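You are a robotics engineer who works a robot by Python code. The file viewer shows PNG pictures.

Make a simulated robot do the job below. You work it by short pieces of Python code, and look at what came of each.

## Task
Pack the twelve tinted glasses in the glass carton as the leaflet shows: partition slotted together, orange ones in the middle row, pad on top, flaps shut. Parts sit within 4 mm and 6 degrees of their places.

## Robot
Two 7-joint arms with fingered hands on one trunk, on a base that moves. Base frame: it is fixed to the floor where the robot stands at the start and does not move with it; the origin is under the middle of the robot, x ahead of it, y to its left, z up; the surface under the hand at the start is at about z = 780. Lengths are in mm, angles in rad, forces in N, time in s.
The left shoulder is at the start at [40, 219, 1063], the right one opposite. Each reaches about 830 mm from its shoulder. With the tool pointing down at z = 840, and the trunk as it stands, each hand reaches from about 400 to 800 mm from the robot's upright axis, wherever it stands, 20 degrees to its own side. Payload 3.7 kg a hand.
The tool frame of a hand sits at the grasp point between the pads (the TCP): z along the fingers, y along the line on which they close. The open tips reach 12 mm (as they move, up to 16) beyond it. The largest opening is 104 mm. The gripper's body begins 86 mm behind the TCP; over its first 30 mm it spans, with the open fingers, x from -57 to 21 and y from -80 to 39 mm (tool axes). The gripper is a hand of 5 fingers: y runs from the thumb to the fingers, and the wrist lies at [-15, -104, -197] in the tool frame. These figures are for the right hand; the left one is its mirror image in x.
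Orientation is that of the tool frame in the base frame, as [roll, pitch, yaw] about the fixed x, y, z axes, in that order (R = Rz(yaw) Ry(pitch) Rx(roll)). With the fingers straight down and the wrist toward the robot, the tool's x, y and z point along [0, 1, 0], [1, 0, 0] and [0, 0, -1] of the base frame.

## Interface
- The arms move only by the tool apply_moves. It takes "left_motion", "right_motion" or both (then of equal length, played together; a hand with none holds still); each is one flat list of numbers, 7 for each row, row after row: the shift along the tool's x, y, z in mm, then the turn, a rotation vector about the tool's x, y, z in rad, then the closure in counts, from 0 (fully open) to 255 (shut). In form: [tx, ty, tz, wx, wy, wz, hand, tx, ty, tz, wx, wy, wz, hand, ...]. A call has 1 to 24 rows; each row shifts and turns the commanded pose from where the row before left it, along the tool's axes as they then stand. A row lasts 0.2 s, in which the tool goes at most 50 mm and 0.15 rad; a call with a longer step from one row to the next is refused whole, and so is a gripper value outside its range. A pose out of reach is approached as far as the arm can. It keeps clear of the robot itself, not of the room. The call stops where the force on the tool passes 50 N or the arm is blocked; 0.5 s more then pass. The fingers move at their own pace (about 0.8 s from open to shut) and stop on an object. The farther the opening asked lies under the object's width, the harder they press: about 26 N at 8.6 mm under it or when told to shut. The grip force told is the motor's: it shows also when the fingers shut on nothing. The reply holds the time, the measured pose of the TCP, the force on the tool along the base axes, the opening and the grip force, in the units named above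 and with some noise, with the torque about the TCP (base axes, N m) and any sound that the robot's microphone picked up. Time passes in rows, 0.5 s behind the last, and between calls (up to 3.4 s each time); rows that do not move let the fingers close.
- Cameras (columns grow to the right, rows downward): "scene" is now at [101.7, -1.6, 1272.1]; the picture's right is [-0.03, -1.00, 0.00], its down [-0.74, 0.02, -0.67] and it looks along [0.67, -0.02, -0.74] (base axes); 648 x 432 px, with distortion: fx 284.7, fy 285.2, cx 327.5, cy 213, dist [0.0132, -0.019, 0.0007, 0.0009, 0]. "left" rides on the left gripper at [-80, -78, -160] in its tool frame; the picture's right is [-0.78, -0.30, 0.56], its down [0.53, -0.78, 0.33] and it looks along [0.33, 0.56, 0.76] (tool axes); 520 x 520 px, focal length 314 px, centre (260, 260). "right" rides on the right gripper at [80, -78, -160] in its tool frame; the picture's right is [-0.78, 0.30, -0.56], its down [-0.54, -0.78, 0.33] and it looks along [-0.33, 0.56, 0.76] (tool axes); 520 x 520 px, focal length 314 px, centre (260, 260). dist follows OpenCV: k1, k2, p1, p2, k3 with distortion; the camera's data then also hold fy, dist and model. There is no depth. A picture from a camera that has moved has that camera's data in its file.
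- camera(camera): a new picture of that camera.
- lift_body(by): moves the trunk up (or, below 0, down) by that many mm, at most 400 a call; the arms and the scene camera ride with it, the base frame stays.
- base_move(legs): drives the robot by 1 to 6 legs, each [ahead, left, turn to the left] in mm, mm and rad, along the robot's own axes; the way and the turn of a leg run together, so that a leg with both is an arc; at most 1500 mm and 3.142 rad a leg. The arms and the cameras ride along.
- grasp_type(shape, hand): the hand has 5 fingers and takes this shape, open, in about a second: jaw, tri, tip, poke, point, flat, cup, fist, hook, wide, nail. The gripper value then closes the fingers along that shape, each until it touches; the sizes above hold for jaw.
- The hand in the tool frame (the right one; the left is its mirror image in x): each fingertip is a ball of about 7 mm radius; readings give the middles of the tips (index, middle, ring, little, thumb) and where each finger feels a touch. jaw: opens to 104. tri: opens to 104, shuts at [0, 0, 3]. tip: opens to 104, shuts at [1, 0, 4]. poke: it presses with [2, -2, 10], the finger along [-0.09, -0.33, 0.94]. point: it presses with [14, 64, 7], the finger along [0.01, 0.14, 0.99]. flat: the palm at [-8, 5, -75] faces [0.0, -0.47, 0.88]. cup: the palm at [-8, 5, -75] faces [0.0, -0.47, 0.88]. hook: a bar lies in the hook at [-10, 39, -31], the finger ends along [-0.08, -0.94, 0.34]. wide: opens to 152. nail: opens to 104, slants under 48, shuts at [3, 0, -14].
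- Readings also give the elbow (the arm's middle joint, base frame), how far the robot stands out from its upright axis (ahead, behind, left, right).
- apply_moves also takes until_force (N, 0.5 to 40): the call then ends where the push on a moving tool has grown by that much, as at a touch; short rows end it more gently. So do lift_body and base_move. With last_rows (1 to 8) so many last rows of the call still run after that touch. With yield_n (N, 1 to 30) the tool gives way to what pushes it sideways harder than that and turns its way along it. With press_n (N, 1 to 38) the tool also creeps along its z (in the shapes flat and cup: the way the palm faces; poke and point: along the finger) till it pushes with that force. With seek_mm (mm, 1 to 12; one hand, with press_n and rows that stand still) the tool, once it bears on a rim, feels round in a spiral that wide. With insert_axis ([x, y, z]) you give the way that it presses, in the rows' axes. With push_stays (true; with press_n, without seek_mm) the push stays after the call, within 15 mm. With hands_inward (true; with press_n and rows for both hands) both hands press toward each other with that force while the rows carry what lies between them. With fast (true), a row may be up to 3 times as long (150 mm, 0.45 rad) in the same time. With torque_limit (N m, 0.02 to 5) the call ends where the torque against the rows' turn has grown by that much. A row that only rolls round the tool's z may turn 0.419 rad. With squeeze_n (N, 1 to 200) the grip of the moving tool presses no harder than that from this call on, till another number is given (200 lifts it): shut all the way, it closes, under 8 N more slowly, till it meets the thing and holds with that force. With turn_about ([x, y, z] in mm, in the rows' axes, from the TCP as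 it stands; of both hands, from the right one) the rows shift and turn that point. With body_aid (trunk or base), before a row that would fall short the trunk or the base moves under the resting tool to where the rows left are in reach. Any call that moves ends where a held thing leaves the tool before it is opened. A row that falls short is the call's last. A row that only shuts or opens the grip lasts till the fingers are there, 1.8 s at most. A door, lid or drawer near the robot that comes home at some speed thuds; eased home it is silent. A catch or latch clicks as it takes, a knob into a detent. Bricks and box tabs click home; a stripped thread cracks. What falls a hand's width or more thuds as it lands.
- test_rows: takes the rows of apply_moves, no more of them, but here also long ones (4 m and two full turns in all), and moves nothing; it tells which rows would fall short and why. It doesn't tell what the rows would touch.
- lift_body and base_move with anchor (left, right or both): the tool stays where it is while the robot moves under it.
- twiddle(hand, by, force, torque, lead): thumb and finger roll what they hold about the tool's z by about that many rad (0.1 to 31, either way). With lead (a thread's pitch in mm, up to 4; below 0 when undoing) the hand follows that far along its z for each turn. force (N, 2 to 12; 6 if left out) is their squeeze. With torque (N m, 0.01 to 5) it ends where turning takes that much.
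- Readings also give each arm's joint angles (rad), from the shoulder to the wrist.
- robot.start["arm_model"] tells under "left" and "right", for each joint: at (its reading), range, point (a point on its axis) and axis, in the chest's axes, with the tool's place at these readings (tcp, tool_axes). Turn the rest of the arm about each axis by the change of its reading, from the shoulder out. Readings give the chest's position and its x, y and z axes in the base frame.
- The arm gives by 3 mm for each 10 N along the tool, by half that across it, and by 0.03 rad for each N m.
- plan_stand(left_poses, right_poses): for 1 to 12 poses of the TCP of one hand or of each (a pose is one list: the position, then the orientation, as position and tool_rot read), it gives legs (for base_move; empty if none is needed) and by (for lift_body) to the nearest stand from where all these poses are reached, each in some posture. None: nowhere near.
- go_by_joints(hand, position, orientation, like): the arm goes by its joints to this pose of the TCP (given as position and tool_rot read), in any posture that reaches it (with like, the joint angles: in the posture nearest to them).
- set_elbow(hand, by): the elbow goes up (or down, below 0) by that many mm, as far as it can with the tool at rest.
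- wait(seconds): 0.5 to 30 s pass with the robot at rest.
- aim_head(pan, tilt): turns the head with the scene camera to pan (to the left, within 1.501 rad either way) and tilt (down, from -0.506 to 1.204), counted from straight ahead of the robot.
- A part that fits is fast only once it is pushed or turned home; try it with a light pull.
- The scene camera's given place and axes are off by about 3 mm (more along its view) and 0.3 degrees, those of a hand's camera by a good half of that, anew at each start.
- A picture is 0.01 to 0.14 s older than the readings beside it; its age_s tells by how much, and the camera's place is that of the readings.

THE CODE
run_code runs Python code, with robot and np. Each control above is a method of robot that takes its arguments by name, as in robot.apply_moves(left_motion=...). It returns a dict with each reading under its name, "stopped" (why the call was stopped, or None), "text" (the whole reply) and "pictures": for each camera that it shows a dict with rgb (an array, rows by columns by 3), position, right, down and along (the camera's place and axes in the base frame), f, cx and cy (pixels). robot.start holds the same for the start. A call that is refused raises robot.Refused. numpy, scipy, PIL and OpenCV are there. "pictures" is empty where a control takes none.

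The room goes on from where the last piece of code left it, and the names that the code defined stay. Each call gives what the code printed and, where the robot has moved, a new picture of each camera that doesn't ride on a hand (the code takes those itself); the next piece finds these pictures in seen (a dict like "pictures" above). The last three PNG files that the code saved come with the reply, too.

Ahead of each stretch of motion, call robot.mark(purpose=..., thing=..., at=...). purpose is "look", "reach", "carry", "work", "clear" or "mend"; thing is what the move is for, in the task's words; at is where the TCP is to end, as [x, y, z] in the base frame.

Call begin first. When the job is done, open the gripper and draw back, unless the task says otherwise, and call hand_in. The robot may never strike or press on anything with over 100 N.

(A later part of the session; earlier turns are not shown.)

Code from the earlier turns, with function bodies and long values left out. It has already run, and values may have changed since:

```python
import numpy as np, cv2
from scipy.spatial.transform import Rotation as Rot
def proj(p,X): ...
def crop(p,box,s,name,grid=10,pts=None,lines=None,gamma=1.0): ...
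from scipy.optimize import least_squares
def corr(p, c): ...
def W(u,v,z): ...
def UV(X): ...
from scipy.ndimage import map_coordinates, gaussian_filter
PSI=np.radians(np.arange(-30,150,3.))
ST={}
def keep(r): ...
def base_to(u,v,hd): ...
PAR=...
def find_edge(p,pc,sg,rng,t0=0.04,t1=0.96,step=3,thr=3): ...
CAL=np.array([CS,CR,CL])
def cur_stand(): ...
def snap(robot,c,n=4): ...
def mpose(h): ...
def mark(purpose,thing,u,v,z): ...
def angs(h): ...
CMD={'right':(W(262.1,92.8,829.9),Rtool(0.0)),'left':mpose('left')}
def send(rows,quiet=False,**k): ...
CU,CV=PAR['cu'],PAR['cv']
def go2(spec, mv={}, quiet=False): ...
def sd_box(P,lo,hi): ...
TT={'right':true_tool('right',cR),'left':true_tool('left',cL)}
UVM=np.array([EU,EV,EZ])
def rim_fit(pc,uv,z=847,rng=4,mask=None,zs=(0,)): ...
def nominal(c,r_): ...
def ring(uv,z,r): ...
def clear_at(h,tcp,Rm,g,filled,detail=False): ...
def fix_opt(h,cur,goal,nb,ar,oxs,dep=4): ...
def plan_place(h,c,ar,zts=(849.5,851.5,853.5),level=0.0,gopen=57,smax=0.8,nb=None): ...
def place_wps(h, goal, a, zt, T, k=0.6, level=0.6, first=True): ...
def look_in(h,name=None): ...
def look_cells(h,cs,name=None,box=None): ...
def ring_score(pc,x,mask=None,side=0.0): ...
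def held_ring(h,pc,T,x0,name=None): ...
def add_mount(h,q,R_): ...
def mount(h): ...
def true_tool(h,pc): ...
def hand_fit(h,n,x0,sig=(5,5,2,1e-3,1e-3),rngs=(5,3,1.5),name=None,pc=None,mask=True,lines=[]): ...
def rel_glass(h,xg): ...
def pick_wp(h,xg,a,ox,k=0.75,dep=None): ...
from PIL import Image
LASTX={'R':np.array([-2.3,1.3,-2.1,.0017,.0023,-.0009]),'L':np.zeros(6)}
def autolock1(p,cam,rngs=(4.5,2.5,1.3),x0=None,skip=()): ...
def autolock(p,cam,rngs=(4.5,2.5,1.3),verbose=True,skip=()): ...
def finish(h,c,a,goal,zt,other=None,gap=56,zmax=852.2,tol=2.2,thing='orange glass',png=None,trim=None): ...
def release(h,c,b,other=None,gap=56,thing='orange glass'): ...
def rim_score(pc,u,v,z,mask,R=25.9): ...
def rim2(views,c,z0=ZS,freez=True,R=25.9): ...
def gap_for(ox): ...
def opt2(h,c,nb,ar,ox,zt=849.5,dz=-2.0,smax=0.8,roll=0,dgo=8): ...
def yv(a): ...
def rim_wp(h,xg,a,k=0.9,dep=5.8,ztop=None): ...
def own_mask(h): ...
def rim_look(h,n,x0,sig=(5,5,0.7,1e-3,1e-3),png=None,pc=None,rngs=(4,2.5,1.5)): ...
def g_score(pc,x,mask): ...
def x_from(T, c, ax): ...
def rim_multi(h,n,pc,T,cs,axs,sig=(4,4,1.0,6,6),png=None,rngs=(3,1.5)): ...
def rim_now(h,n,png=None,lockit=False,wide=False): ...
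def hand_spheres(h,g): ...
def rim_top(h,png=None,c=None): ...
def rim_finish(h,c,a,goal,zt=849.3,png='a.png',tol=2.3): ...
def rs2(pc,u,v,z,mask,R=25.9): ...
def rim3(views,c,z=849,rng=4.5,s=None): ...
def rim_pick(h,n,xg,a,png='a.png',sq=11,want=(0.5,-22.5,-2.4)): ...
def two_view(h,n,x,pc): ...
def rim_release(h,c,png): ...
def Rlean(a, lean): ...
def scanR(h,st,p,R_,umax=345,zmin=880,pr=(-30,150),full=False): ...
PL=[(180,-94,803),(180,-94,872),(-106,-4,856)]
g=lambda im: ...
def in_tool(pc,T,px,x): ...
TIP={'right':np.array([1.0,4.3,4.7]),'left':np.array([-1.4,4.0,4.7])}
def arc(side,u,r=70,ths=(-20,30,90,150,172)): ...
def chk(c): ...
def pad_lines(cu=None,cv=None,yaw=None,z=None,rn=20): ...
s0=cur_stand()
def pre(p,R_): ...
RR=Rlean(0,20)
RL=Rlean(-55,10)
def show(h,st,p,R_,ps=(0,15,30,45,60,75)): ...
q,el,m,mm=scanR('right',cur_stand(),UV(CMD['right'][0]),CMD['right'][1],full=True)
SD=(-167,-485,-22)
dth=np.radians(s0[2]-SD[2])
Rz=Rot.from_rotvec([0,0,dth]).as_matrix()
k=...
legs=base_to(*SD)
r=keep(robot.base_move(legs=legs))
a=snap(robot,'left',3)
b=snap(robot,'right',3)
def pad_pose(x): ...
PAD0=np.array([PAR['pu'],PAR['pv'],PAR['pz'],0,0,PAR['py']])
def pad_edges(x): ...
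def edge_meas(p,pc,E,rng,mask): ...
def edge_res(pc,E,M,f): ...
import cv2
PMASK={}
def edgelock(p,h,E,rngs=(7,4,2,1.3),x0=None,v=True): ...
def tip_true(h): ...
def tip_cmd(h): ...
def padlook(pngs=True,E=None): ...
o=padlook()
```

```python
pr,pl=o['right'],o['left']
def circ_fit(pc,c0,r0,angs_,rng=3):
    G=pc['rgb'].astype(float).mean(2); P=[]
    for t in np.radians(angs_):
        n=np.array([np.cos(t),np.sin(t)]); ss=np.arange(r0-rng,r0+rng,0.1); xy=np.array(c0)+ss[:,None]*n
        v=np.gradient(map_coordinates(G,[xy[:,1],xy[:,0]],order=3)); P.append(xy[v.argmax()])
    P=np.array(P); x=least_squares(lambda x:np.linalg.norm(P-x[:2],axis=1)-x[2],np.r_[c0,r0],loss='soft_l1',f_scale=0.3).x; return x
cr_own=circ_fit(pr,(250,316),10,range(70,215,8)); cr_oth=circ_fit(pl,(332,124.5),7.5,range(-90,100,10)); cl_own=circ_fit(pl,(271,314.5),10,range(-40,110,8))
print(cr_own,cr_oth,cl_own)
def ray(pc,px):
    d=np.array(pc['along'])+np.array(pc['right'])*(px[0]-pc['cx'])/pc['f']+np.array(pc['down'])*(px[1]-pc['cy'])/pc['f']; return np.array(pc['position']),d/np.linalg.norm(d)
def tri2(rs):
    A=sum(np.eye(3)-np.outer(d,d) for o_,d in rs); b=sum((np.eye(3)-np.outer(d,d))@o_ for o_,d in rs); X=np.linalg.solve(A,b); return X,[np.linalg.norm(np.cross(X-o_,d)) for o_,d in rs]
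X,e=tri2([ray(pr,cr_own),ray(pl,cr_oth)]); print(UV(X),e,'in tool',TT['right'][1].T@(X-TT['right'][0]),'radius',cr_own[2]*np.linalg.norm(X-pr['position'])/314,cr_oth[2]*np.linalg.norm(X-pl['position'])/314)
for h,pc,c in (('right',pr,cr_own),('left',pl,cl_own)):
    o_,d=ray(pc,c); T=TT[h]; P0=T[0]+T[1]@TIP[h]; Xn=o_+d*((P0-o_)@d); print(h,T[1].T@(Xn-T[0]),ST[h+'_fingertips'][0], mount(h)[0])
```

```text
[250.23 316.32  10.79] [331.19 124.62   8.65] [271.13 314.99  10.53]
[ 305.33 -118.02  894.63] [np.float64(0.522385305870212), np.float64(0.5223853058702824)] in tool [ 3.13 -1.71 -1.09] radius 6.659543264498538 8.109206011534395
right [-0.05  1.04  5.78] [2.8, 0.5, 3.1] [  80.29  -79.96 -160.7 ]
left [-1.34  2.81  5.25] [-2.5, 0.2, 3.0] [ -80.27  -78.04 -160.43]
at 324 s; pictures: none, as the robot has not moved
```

```python
TIP={'right':np.array([2.6,0.3,3.0]),'left':np.array([-2.6,0.3,3.0])}
for h,pc,c in (('right',pr,cr_own),('left',pl,cl_own)):
    o_,d=ray(pc,c); T=TT[h]; P0=T[0]+T[1]@TIP[h]; Xn=o_+d*((P0-o_)@d); print(h,T[1].T@(Xn-T[0]),ST[h+'_fingertips'])
print(proj(pl,[TT['right'][0]+TT['right'][1]@TIP['right']]),cr_oth)
HS0=np.array([(2.6,0.3,3,7),(3.5,6,-11,8.5),(4.5,11,-23,8.5),(5.5,16,-35,10),(7,24,-55,10),(8,33,-75,11),(-9,34,-32,9),(-9,8,-29,8),(-8.4,-3.7,-41,7),(-27,30,-38,9),(-26,5,-38,8),(-25,-7,-51,7),(-47,22,-43,9),(-42,2,-43,8),(-39,-8.5,-54,7),(-12,33,-78,11),(-30,29,-78,11),(-48,22,-78,11),(10,0,-39,8),(13,-20,-33,10),(10,-43,-62,12),(3,-38,-90,20),(-15,0,-105,40),(-15,-45,-135,38),(-15,-104,-197,55),(80,-78,-160,26)],float)
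def HSw(h,p,R_):
    S=HS0.copy()
    if h=='left': S[:,0]*=-1
    return np.array([UV(p+R_@s[:3]) for s in S]),S[:,3]
def tcp_for(h,tip,R_): return W(*tip)-R_@TIP[h]
def room(h,tip,R_):
    P,r_=HSw(h,tcp_for(h,tip,R_),R_)
    wall=(434-P[:,0]-r_); cart=sd_box(P,(CU-121,CV-178,0),(CU+121,CV+178,854.3))-r_; padz=(P[:,2]-r_-799.2)[3:]
    return dict(wall=(wall.min().round(1),int(wall.argmin())),carton=(cart.min().round(1),int(cart.argmin())),pad=(padz.min().round(1),int(padz.argmin())+3))
for l in (16,20,24): print(l,room('right',(389,-94,796),Rlean(0,l)))
for l in (5,10,15): print(l,room('left',(175,-94,796),Rlean(-55,l)))
```

```text
right [ 1.4  -0.42  2.77] [[2.8, 0.5, 3.1], [-9.0, -3.4, -46.6], [-25.3, -7.5, -54.9], [-36.4, -9.2, -62.4], [6.0, -2.9, -42.0]]
left [-2.66  1.45  2.47] [[-2.5, 0.2, 3.0], [9.1, -3.8, -46.7], [25.5, -6.7, -54.2], [37.3, -8.1, -62.3], [-5.5, -2.8, -40.1]]
[[331.56 127.07]] [331.19 124.62   8.65]
16 {'wall': (np.float64(1.0), 12), 'carton': (np.float64(145.3), 25), 'pad': (np.float64(18.5), 19)}
20 {'wall': (np.float64(5.1), 12), 'carton': (np.float64(133.2), 25), 'pad': (np.float64(17.1), 19)}
24 {'wall': (np.float64(9.4), 12), 'carton': (np.float64(121.6), 25), 'pad': (np.float64(15.5), 19)}
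5 {'wall': (np.float64(225.0), 5), 'carton': (np.float64(9.8), 20), 'pad': (np.float64(20.6), 7)}
10 {'wall': (np.float64(232.1), 5), 'carton': (np.float64(4.2), 20), 'pad': (np.float64(20.3), 7)}
15 {'wall': (np.float64(238.8), 6), 'carton': (np.float64(-0.7), 20), 'pad': (np.float64(18.8), 19)}
at 324 s; pictures: none, as the robot has not moved
```

```python
TIP={'right':np.array([1.6,-0.5,2.3]),'left':np.array([-2.6,1.3,2.6])}
RR=Rlean(0,21); RL=Rlean(-55,8); RH={'right':RR,'left':RL}
def tip_wp(h,tip,R_=None,k=1.0,r=10):
    R_=RH[h] if R_ is None else R_
    dR=Rot.from_matrix(TT[h][1].T@CMD[h][1]).as_rotvec()
    return dict(p=tcp_for(h,tip,R_)+k*(CMD[h][0]-TT[h][0]),R=R_,r=r)
tR=np.array([388.3,-96.6,795.7]); tL=np.array([176.3,-94.4,795.7])
mark('reach','pad',*(tR+(-6,3,22)))
r=go2({'right':([tip_wp('right',tR+(-20,0,60),r=25),tip_wp('right',tR+(-6,2,22))],dict(vmax=24,wmax=0.05,acc=8)),
       'left':([tip_wp('left',tL+(0,-3,85),r=20),tip_wp('left',tL+(1,0,22))],dict(vmax=24,wmax=0.05,acc=8))})
o=padlook()
```

```text
rows 8
stopped:  | t 326.0
  right uv [382.36 -94.68 819.9 ] err [-1.75 -1.53 -1.44] mrad [-3.36  3.52  0.3 ] F [ 0.68 -0.58  0.4 ] gap 0.1 ff 0.0 elb [ 311. -491.  987.]
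  left uv [173.92 -92.04 820.5 ] err [-2.41 -0.88 -0.8 ] mrad [-0.34 -1.42  1.18] F [ 0.29 -0.07 -0.6 ] gap 0.0 ff 0.0 elb [-237.  -96. 1049.]
lock R [-1.7  2.6 -0.3] [0.7 5.  5.4] {'pF': (0.0, 48), 'pN': (0.0, 26), 'pRa': (-0.2, 9), 'pRb': (0.2, 3)} [30, 30]
   right tip true [381.28 -95.87 816.84] cmd [383.44 -93.65 818.62]
lock L [ 0.7  1.4 -1.4] [ 1.   0.8 -0.8] {'pF': (0.0, 32), 'pN': (0.0, 59), 'pLb': (-0.0, 26), 'pRa': (-0.0, 7)} [39, 39]
   left tip true [174.56 -95.   817.16] cmd [179.22 -92.55 819.08]
at 326 s; pictures: scene, b.png, a.png
```

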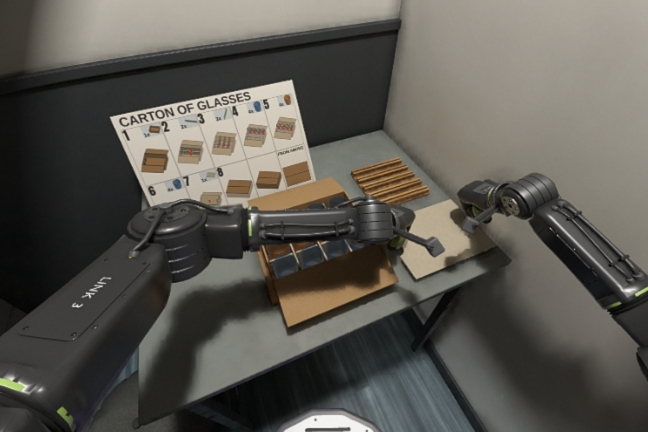

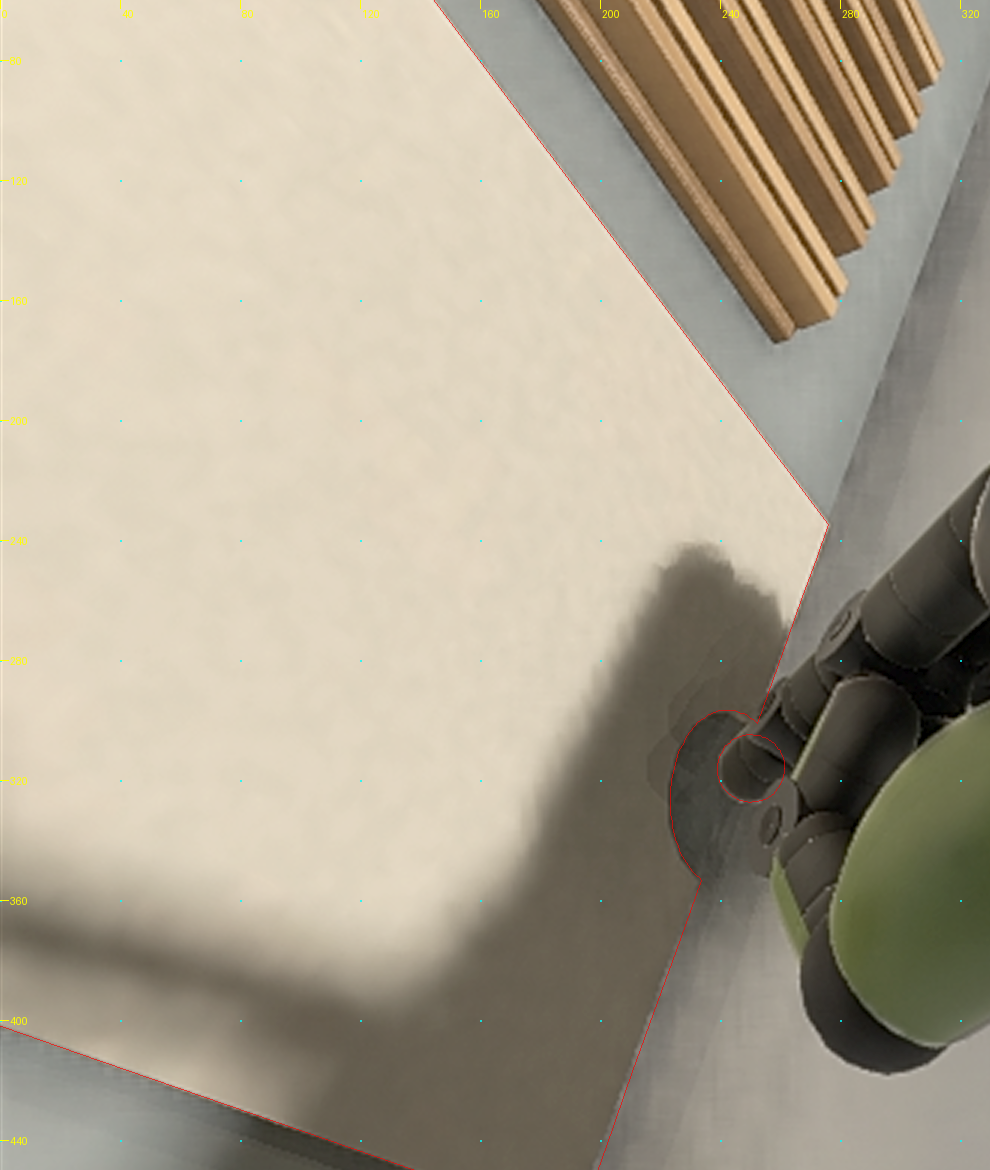

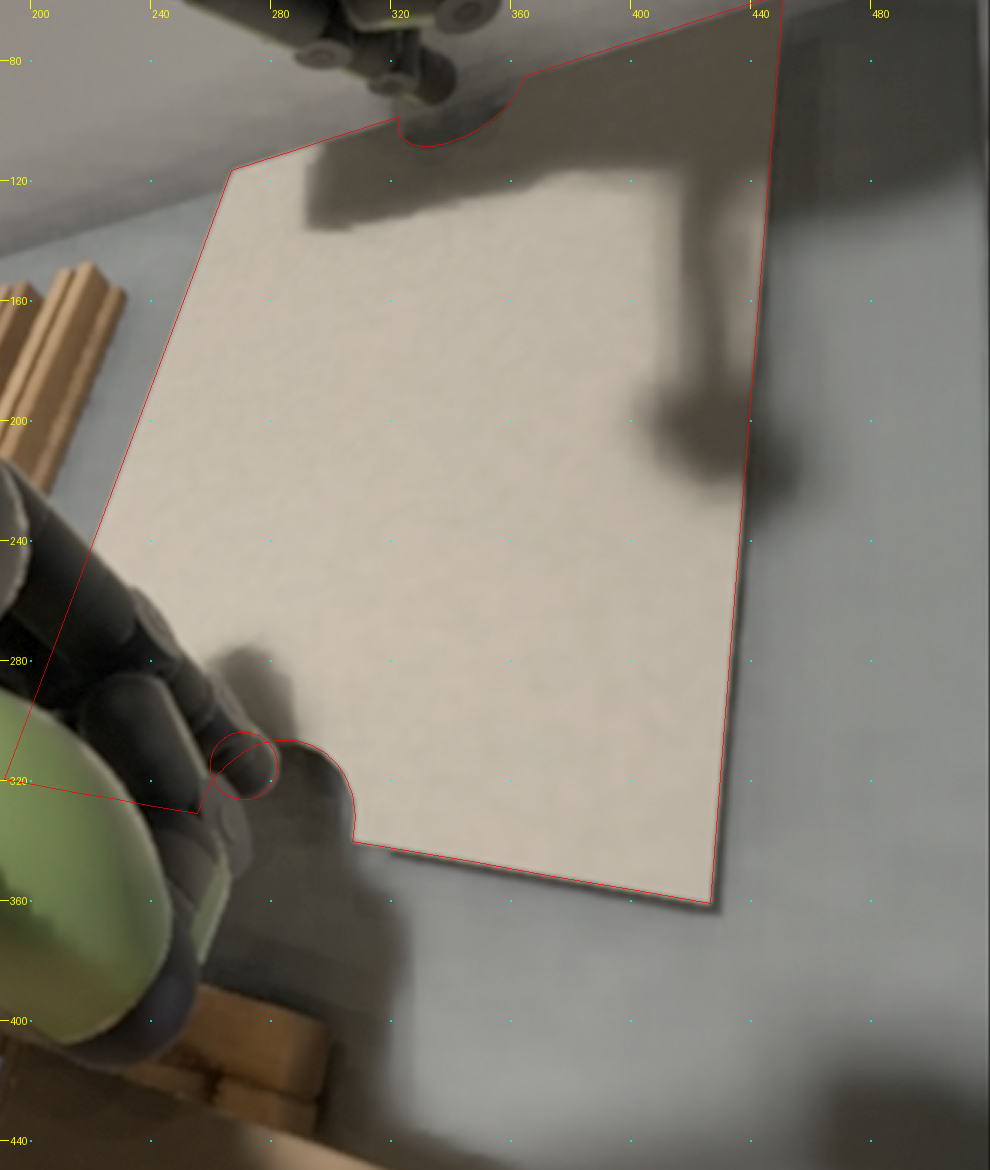

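```python
mark('reach','pad',*tR)
r=go2({'right':([tip_wp('right',tR+(-0.3,0.5,8),r=3),tip_wp('right',tR)],dict(vmax=5,wmax=0.03,acc=3,vend=2)),
       'left':([tip_wp('left',tL+(0.3,0,8),r=3),tip_wp('left',tL+(0.5,0,0))],dict(vmax=5,wmax=0.03,acc=3,vend=2))},mv=dict(until_force=2))
def padlook(pngs=True,E=None,xp=None):
    out={}
    for h in ('right','left'):
        pc=edgelock(snap(robot,h,4),h,pad_edges(PAD0) if E is None else E,rngs=(5,3,1.5)); out[h]=pc; print('  ',h,'tip true',tip_true(h),'cmd',tip_cmd(h),ST[h+'_fingertips'][0])
        if pngs:
            T=TT[h]; cir=[T[0]+T[1]@TIP[h]+7*(np.cos(t)*np.array(pc['right'])+np.sin(t)*np.array(pc['down'])) for t in np.linspace(0,6.3,24)]
            crop(pc,(170,230,330,390) if h=='right' else (190,230,350,390),6,'b.png' if h=='right' else 'a.png',lines=pad_lines()+[cir],gamma=0.6,grid=20)
    return out
o=padlook()
```

```text
rows 7
stopped:  | t 327.8
  right uv [390.86 -93.12 800.8 ] err [-0.26  0.75  0.6 ] mrad [-3.36  3.52  0.3 ] F [-0.58 -0.68 -1.3 ] gap 0.1 ff 0.0 elb [ 308. -489.  982.]
  left uv [177.13 -92.81 798.6 ] err [-1.45 -2.25 -1.25] mrad [-0.34 -1.42  1.18] F [ 0.49 -0.12 -0.3 ] gap 0.0 ff 0.1 elb [-234. -105. 1038.]
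lock R [-1.1  1.1 -0.9] [-0.5 -0.8  0.3] {'pF': (0.0, 42), 'pN': (0.0, 25), 'pRa': (0.0, 7)} [27, 27]
   right tip true [389.54 -94.58 796.6 ] cmd [390.45 -94.37 797.48] [2.8, 0.5, 3.1]
lock L [ 0.9  2.7 -1.6] [0.7 1.4 0. ] {'pF': (-0.0, 33), 'pN': (0.0, 58), 'pLb': (0.0, 29), 'pRa': (0.0, 7)} [40, 40]
   left tip true [178.47 -95.05 795.82] cmd [181.47 -91.95 797.63] [-2.5, 0.2, 3.0]
at 328 s; pictures: scene, b.png, a.png
```

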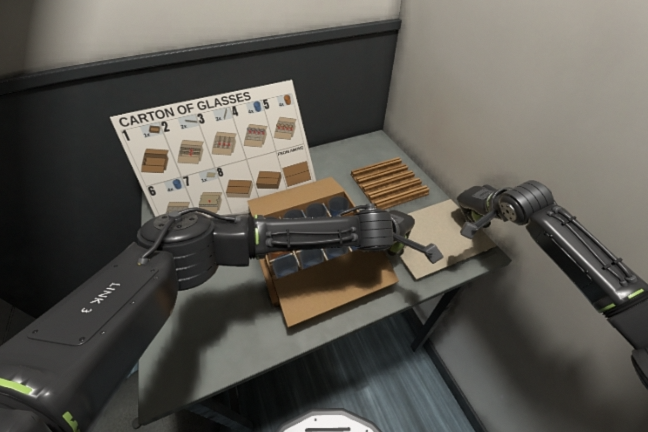

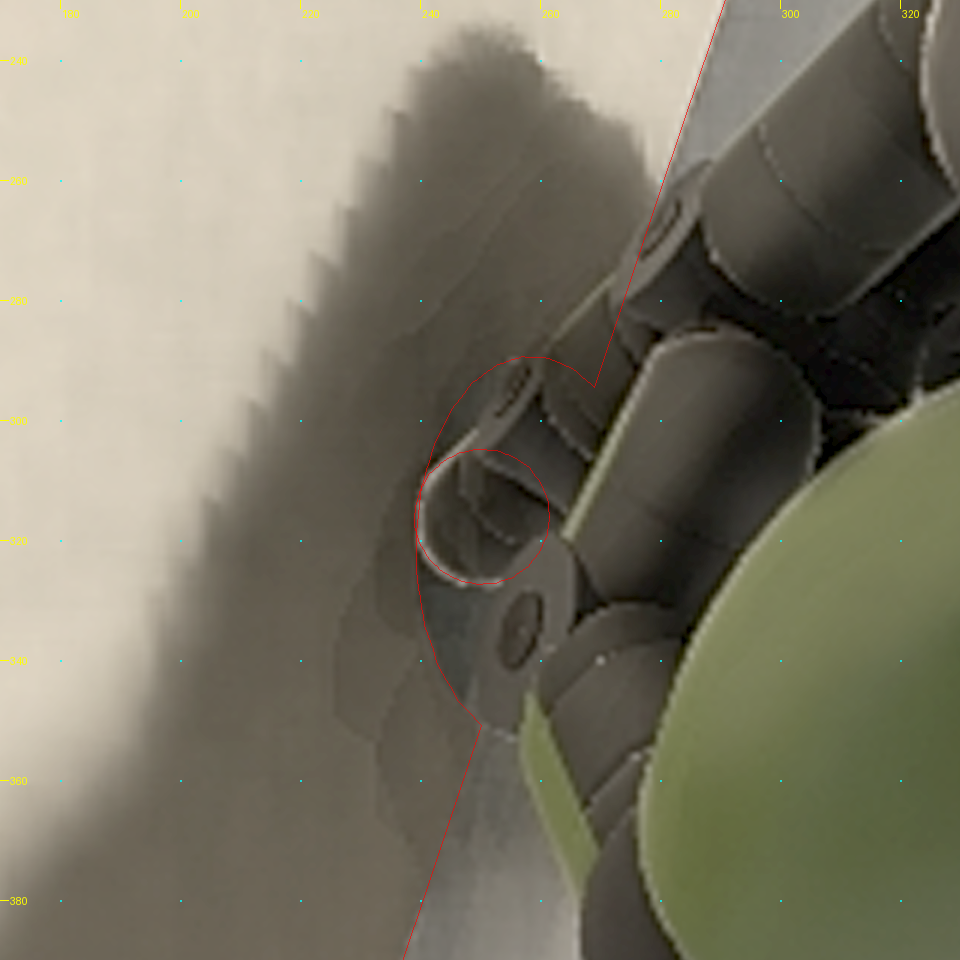

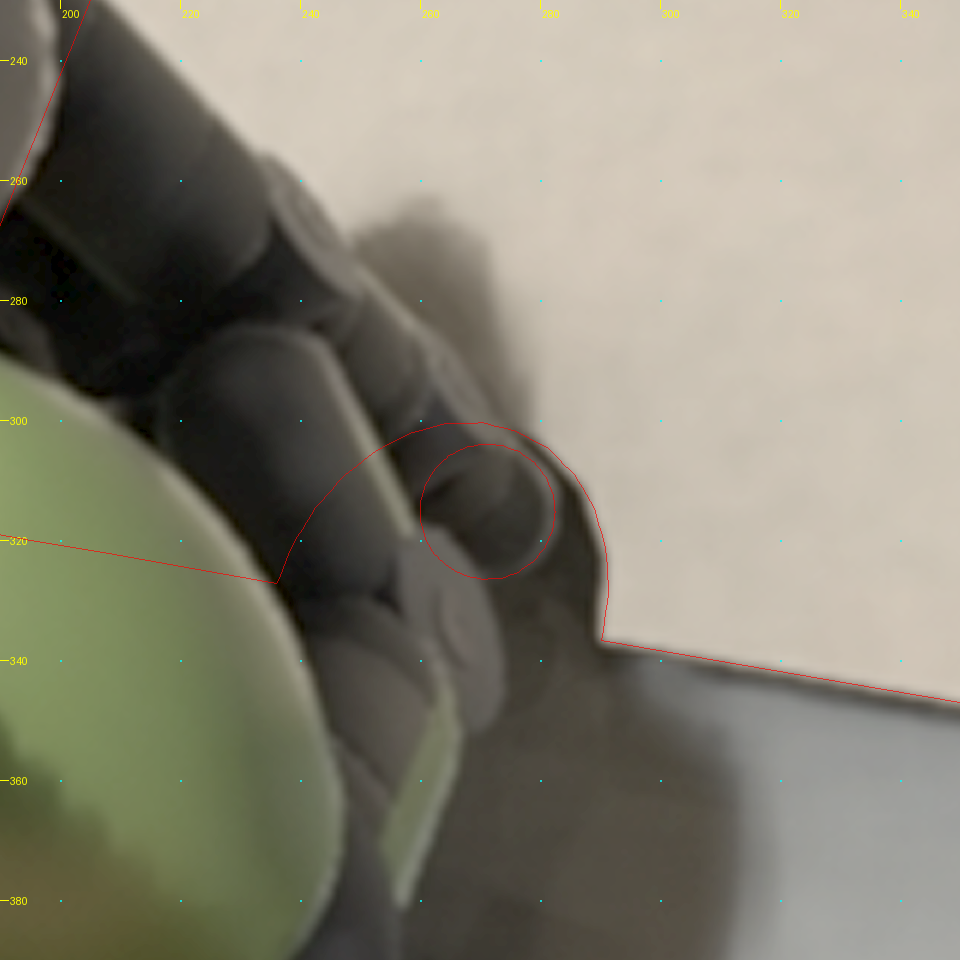

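```python
def rows_both(dR,dL):
    # lists of world steps (u,v,z) per row for each hand
    out={}
    for h,D in (('right',dR),('left',dL)):
        Rm=UVM@CMD[h][1]; out[h]=[float(a) for d in D for a in [*(Rm.T@np.array(d,float)),0,0,0,0]]
    return out
mark('work','pad',386,-96,796)
r=send(rows_both([(-2.6,-1.8,-0.8)],[(0,0.5,0)]),quiet=True)
Z=[(0,0,0)]*4
r=send(rows_both(Z,Z),press_n=5,hands_inward=True); print(r['text'])
o=padlook()
```

```text
stopped:  | t 329.6
  right uv [385.97 -94.21 801.7 ] err [0. 0. 0.] mrad [0. 0. 0.] F [4.34 0.09 1.1 ] gap 0.1 ff 0.2 elb [ 305. -492.  978.]
  left uv [180.63 -91.08 798.9 ] err [0. 0. 0.] mrad [0. 0. 0.] F [-4.15 -0.14  0.1 ] gap 0.0 ff 0.0 elb [-227. -105. 1038.]
  >> left_mean force: [-0.58, 2.16, -0.08] | left_touch: [[-5.6, 6.2, 3.1], -, -, -, -] | right_mean force: [0.19, -1.98, 0.78] | right_touch: [[7.4, 3.2, -1.4], -, -, -, -]
clock: 329.6
left_position: [557.7, -193.8, 798.9]
left_tool_rot: [3.028, 0.079, 0.844]
left_ft_force: [-1.1, 4.0, 0.1]
left_mean force: [-0.58, 2.16, -0.08]
left_torque: [-0.02, 0.01, -0.03]
left_finger_gap: 0.0
left_finger_force: 0.0
left_shape: poke
left_fingertips: [[-3.3, -1.4, 2.2], [9.1, -3.8, -46.7], [25.5, -6.7, -54.2], [37.3, -8.1, -62.3], [-5.5, -2.8, -40.1]]
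left_touch: [[-5.6, 6.2, 3.1], -, -, -, -]
left_joint angles: [1.187, -0.019, -1.656, 1.311, 0.59, -0.878, 1.1]
left_elbow: [449.2, 199.2, 1037.9]
right_position: [602.6, -394.2, 801.7]
right_tool_rot: [-3.138, 0.365, 1.806]
right_ft_force: [1.1, -4.2, 1.1]
right_mean force: [0.19, -1.98, 0.78]
right_torque: [-0.04, -0.03, -0.01]
right_finger_gap: 0.1
right_finger_force: 0.2
right_shape: poke
right_fingertips: [[2.9, 1.4, 2.8], [-9.0, -3.4, -46.6], [-25.3, -7.5, -54.9], [-36.4, -9.2, -62.4], [6.0, -2.9, -42.0]]
right_touch: [[7.4, 3.2, -1.4], -, -, -, -]
right_joint angles: [0.559, 0.833, -0.585, 1.552, 0.62, -1.004, -0.049]
right_elbow: [197.3, -408.6, 978.0]
left joints allow a turn about the tool's z of: [0.524, -1.047]
right joints allow a turn about the tool's z of: [2.793, -1.745]
trunk travel left (down, up): [-395.0, 77.0]
robot x, y, heading: [91.5, 55.2, -0.138]
stands out: [612.0, 346.0, 272.0, 525.0]
chest position: [92.5, 52.3, 1158.1]
chest axes: [[0.99, -0.1411, -0.0021], [0.1411, 0.99, 0.002], [0.0019, -0.0022, 1.0]]
head pan, tilt: [-0.024, 0.834]
lock R [-3.3  1.4 -1.5] [-2.4  6.9  8. ] {'pF': (-0.0, 44), 'pN': (-0.0, 27), 'pRa': (-0.1, 5), 'pRb': (0.4, 6)} [19, 29]
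   right tip true [383.28 -97.56 795.89] cmd [385.3  -94.71 798.98] [2.9, 1.4, 2.8]
lock L [ 0.6  3.6 -0.5] [6.  6.2 4.1] {'pF': (0.1, 32), 'pN': (0.1, 56), 'pLb': (0.0, 29), 'pRa': (-0.1, 9)} [38, 38]
   left tip true [181.02 -93.66 795.82] cmd [183.52 -92.46 796.68] [-3.3, -1.4, 2.2]
at 330 s; pictures: scene, b.png, a.png
```

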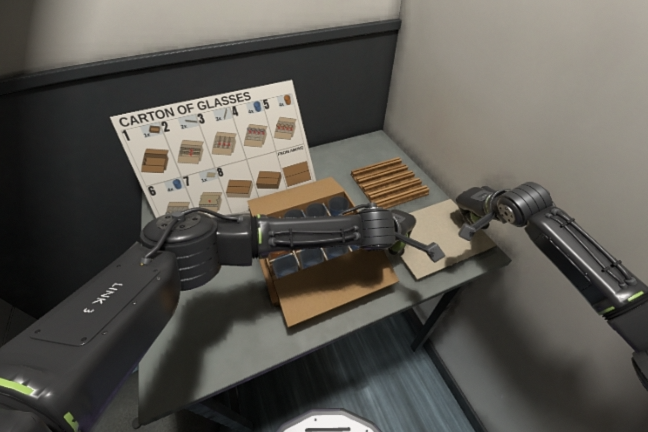

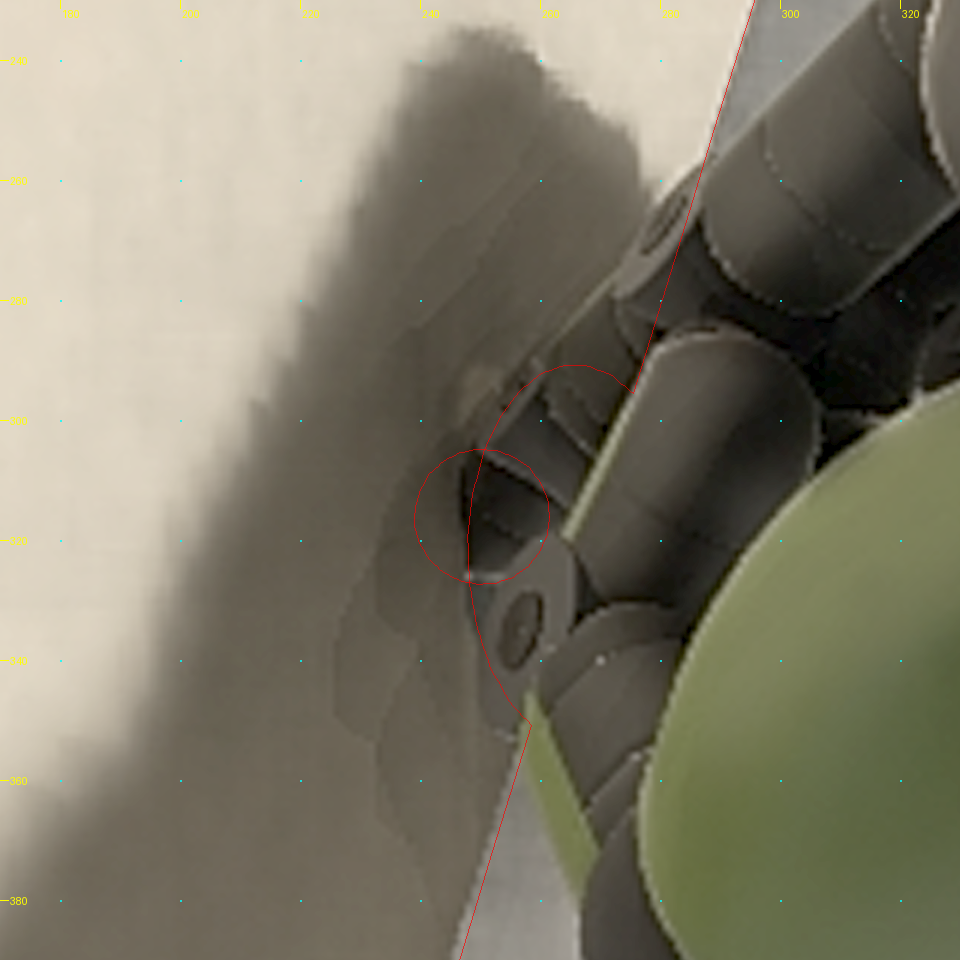

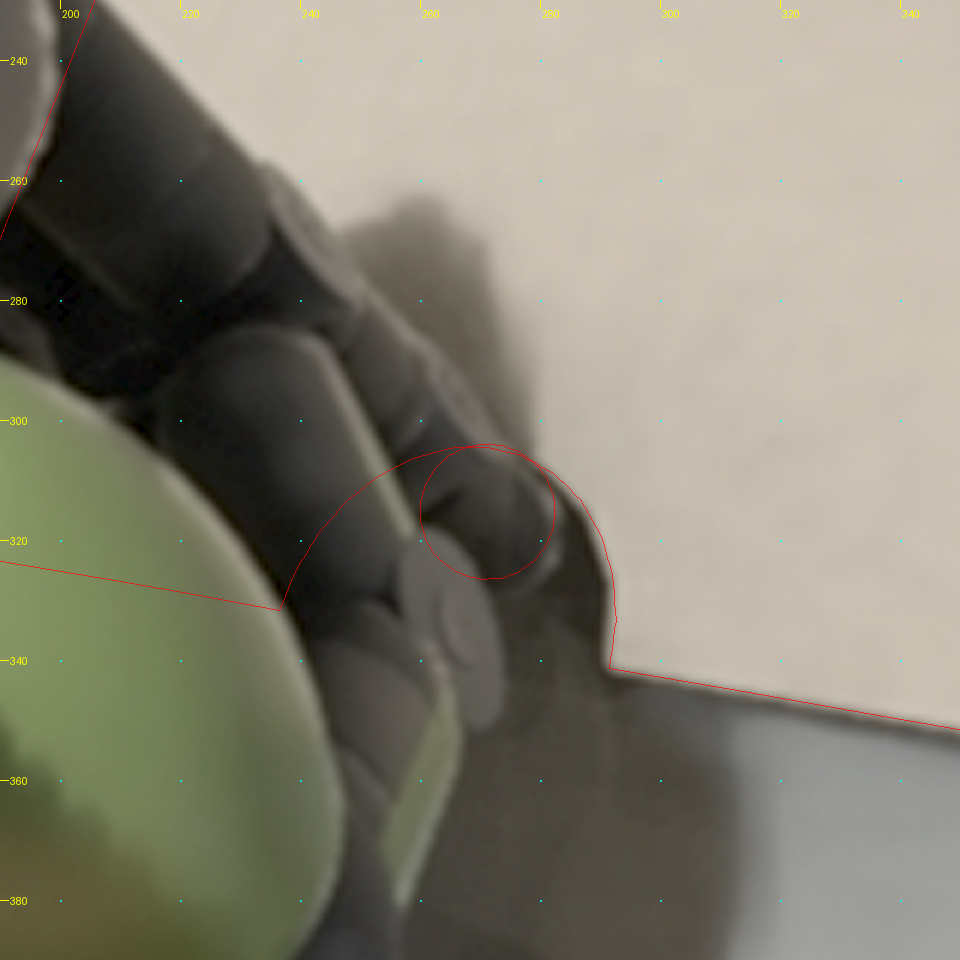

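```python
def rows_both(dR,dL):
    out={}
    for h,D in (('right',dR),('left',dL)):
        Rm=UVM@RH[h]; out[h]=[float(a) for d in D for a in [*(Rm.T@np.array(d,float)),0,0,0,0]]
    return out
D=[(0,0,0),(0,0,2),(0,0,3.5),(0,0,3.5)]
mark('carry','pad',386,-94,811)
r=send(rows_both(D,D),press_n=6,hands_inward=True)
def padfit(views,x0,sig=(5,5,5,0.1,0.03,0.03),rngs=(8,4,2,1.3)):
    x=np.array(x0,float); x0=x.copy()
    for rng in rngs:
        Ms=[edge_meas(pc,pc,pad_edges(x),rng,PMASK[h]) for pc,h in views]; f=max(0.4,rng/4)
        x=least_squares(lambda x:np.r_[np.concatenate([edge_res(pc,pad_edges(x),M,f)[0] for (pc,h),M in zip(views,Ms)]),(x-x0)/np.array(sig)],x,x_scale='jac').x
    o=[edge_res(pc,pad_edges(x),M,f) for (pc,h),M in zip(views,Ms)]
    print('pad',x[:3],'deg',np.degrees(x[3:]),[a[1] for a in o],round(sum(a[2] for a in o))); return x
def pad_outline(x,rn=20,dz=0):
    c,R_=pad_pose(x); A,B=PAR['pa'],PAR['pb']; t=np.linspace(-np.pi/2,np.pi/2,15)
    pts=[(-A,-B),(A,-B)]+[(A-rn*np.cos(s),rn*np.sin(s)) for s in t]+[(A,B),(-A,B)]+[(-A+rn*np.cos(s),-rn*np.sin(s)) for s in t]+[(-A,-B)]
    return [[c+R_@np.array([a,b,dz]) for a,b in pts]]
LASTX['R']=np.array([-1.3,1.2,-1.2,-.001,0.001,0.001]); LASTX['L']=np.array([0.8,2.3,-1.6,.001,.001,0])
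pr=corr(snap(robot,'right',3),CAL[1]+LASTX['R']); pl=corr(snap(robot,'left',3),CAL[2]+LASTX['L'])
xp=padfit([(pr,'right'),(pl,'left')],PAD0+(0,0,9,0,0,0))
crop(pr,(0,0,520,520),2,'b.png',lines=pad_outline(xp),gamma=0.7,grid=40); crop(pl,(0,0,520,520),2,'a.png',lines=pad_outline(xp),gamma=0.7,grid=40)
```

```text
stopped:  | t 330.9
  right uv [383.39 -95.95 808.9 ] err [0. 0. 0.] mrad [0. 0. 0.] F [-0.51  0.43  0.7 ] gap 0.1 ff 0.1 elb [ 308. -491.  985.]
  left uv [183.54 -91.37 809.2 ] err [0. 0. 0.] mrad [0. 0. 0.] F [ 0.25 -0.26  0.1 ] gap 0.0 ff 0.1 elb [-228. -104. 1044.]
pad [283.45 -92.17 804.63] deg [-1.72  0.53 -1.25] [{'pF': (-0.0, 15), 'pN': (-0.1, 24), 'pRb': (0.2, 4)}, {'pF': (0.1, 19), 'pN': (0.4, 24), 'pLb': (0.0, 5), 'pRa': (-0.2, 9)}] 28
at 331 s; pictures: scene, b.png, a.png
```

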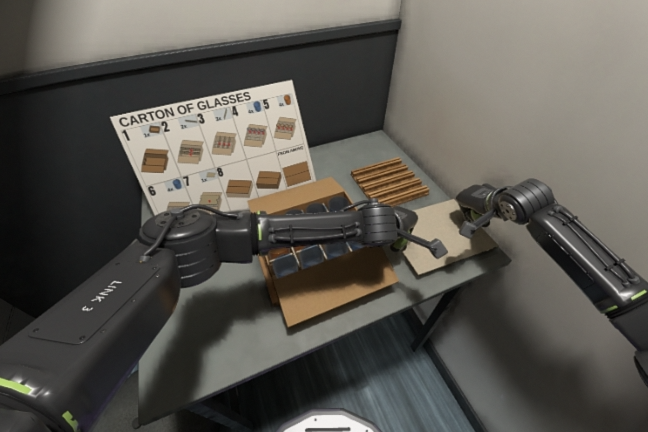

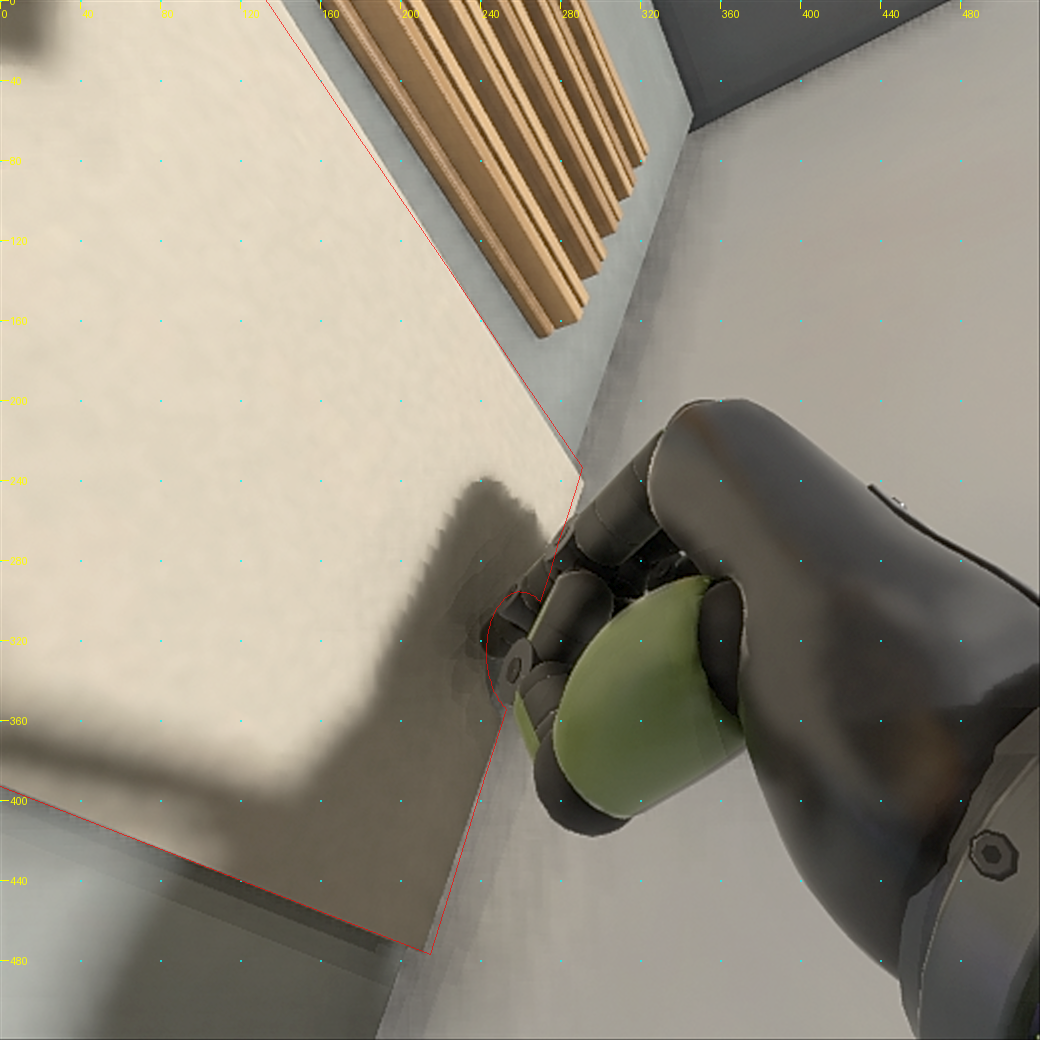

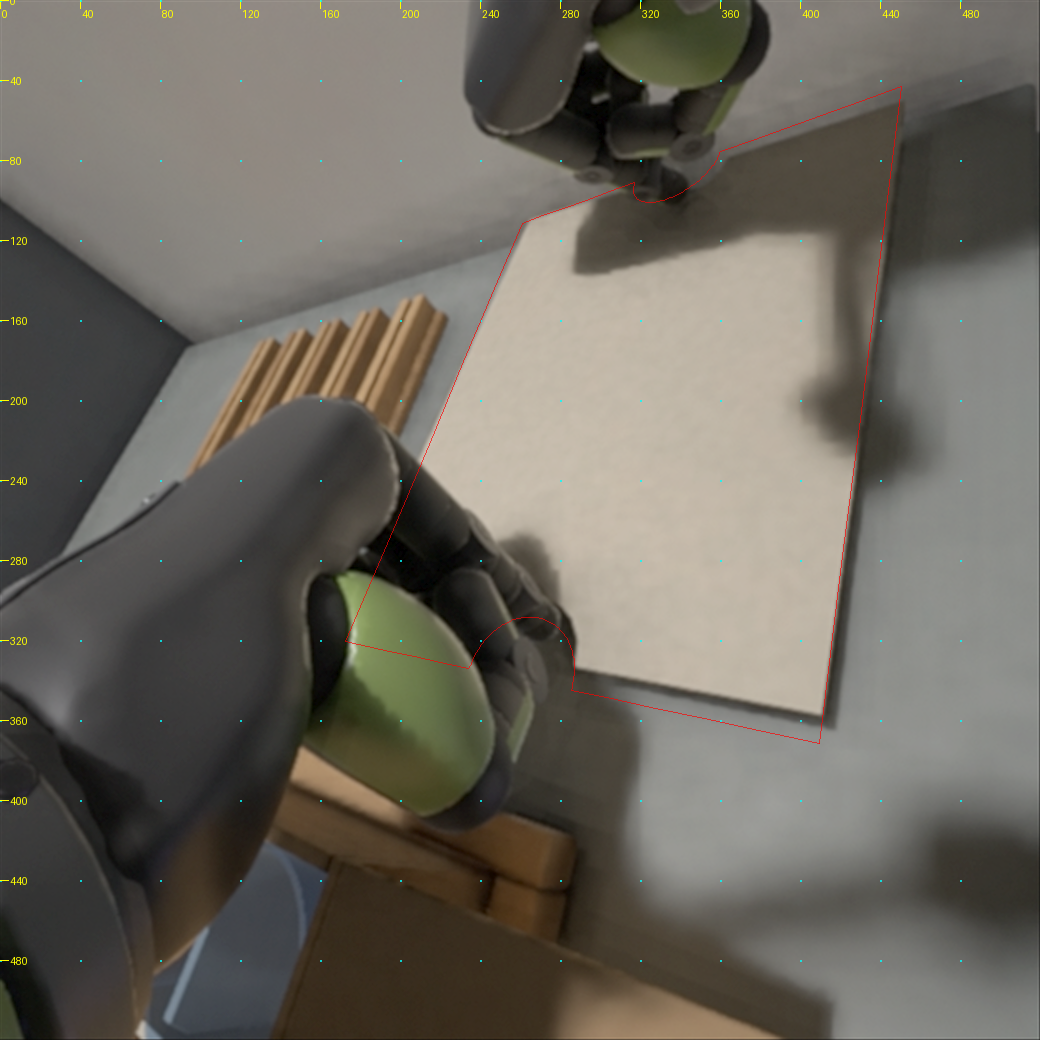

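```python
print(r['text'])
LASTX['R']=np.array([-1.3,1.2,-1.2,-.001,0.001,0.001]); LASTX['L']=np.array([0.8,2.3,-1.6,.001,.001,0])
for x0 in (PAD0,PAD0+(3,0,0,0,0,0),PAD0+(0,0,3,0,0,0)):
    xp=padfit([(pr,'right'),(pl,'left')],x0)
xp=padfit([(pr,'right'),(pl,'left')],PAD0+(2,0,0,0,0,0))
crop(pr,(170,230,330,390),6,'b.png',lines=pad_outline(xp),gamma=0.6,grid=20); crop(pl,(190,50,470,390),3.3,'a.png',lines=pad_outline(xp),gamma=0.6,grid=20)
for h,pc in (('right',pr),('left',pl)): TT[h]=true_tool(h,pc); print(h,tip_true(h))
```

```text
clock: 330.9
left_position: [558.1, -196.7, 809.2]
left_tool_rot: [3.026, 0.081, 0.843]
left_ft_force: [-0.2, -0.3, 0.1]
left_torque: [0.04, 0.0, 0.0]
left_finger_gap: 0.0
left_finger_force: 0.1
left_shape: poke
left_fingertips: [[-2.2, 3.9, 4.5], [9.1, -3.8, -46.7], [25.5, -6.7, -54.2], [37.3, -8.1, -62.3], [-5.5, -2.8, -40.1]]
left_joint angles: [1.201, -0.021, -1.644, 1.319, 0.604, -0.892, 1.093]
left_elbow: [449.6, 200.8, 1044.5]
right_position: [600.3, -392.1, 808.9]
right_tool_rot: [-3.138, 0.363, 1.808]
right_ft_force: [0.3, 0.6, 0.7]
right_torque: [0.01, 0.0, 0.01]
right_finger_gap: 0.1
right_finger_force: 0.1
right_shape: poke
right_fingertips: [[2.3, -1.2, 3.0], [-9.0, -3.4, -46.6], [-25.3, -7.5, -54.9], [-36.4, -9.2, -62.4], [6.0, -2.9, -42.0]]
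right_joint angles: [0.565, 0.84, -0.581, 1.576, 0.627, -1.026, -0.042]
right_elbow: [198.4, -411.1, 985.2]
left joints allow a turn about the tool's z of: [0.524, -1.047]
right joints allow a turn about the tool's z of: [2.967, -1.92]
trunk travel left (down, up): [-395.0, 77.0]
robot x, y, heading: [91.5, 55.2, -0.138]
stands out: [611.0, 346.0, 272.0, 527.0]
chest position: [92.7, 52.1, 1158.0]
chest axes: [[0.99, -0.1411, -0.0023], [0.1411, 0.99, 0.0021], [0.002, -0.0024, 1.0]]
head pan, tilt: [-0.024, 0.834]
pad [284.2  -91.76 802.17] deg [ 0.4   0.91 -1.63] [{'pF': (-0.2, 19), 'pN': (-0.1, 27)}, {'pF': (-0.2, 23), 'pN': (0.0, 58), 'pLb': (0.0, 4), 'pRa': (0.1, 9)}] 38
pad [283.61 -92.11 804.23] deg [-1.74  0.36 -1.29] [{'pF': (0.1, 14), 'pN': (-0.1, 27), 'pRb': (0.3, 5)}, {'pF': (0.1, 18), 'pN': (0.4, 26), 'pLb': (0.0, 5), 'pRa': (-0.2, 9)}] 28
pad [283.47 -92.17 804.56] deg [-1.77  0.49 -1.24] [{'pF': (0.0, 14), 'pN': (-0.1, 25), 'pRb': (0.4, 5)}, {'pF': (0.1, 20), 'pN': (0.4, 26), 'pLb': (0.1, 5), 'pRa': (-0.1, 9)}] 27
pad [283.59 -92.13 804.28] deg [-1.78  0.38 -1.28] [{'pF': (0.0, 15), 'pN': (-0.1, 26), 'pRb': (0.3, 5)}, {'pF': (0.1, 18), 'pN': (0.4, 26), 'pLb': (0.0, 5), 'pRa': (-0.2, 9)}] 27
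right [381.76 -96.83 806.09]
left [184.21 -94.31 806.12]
at 331 s; pictures: b.png, a.png
```

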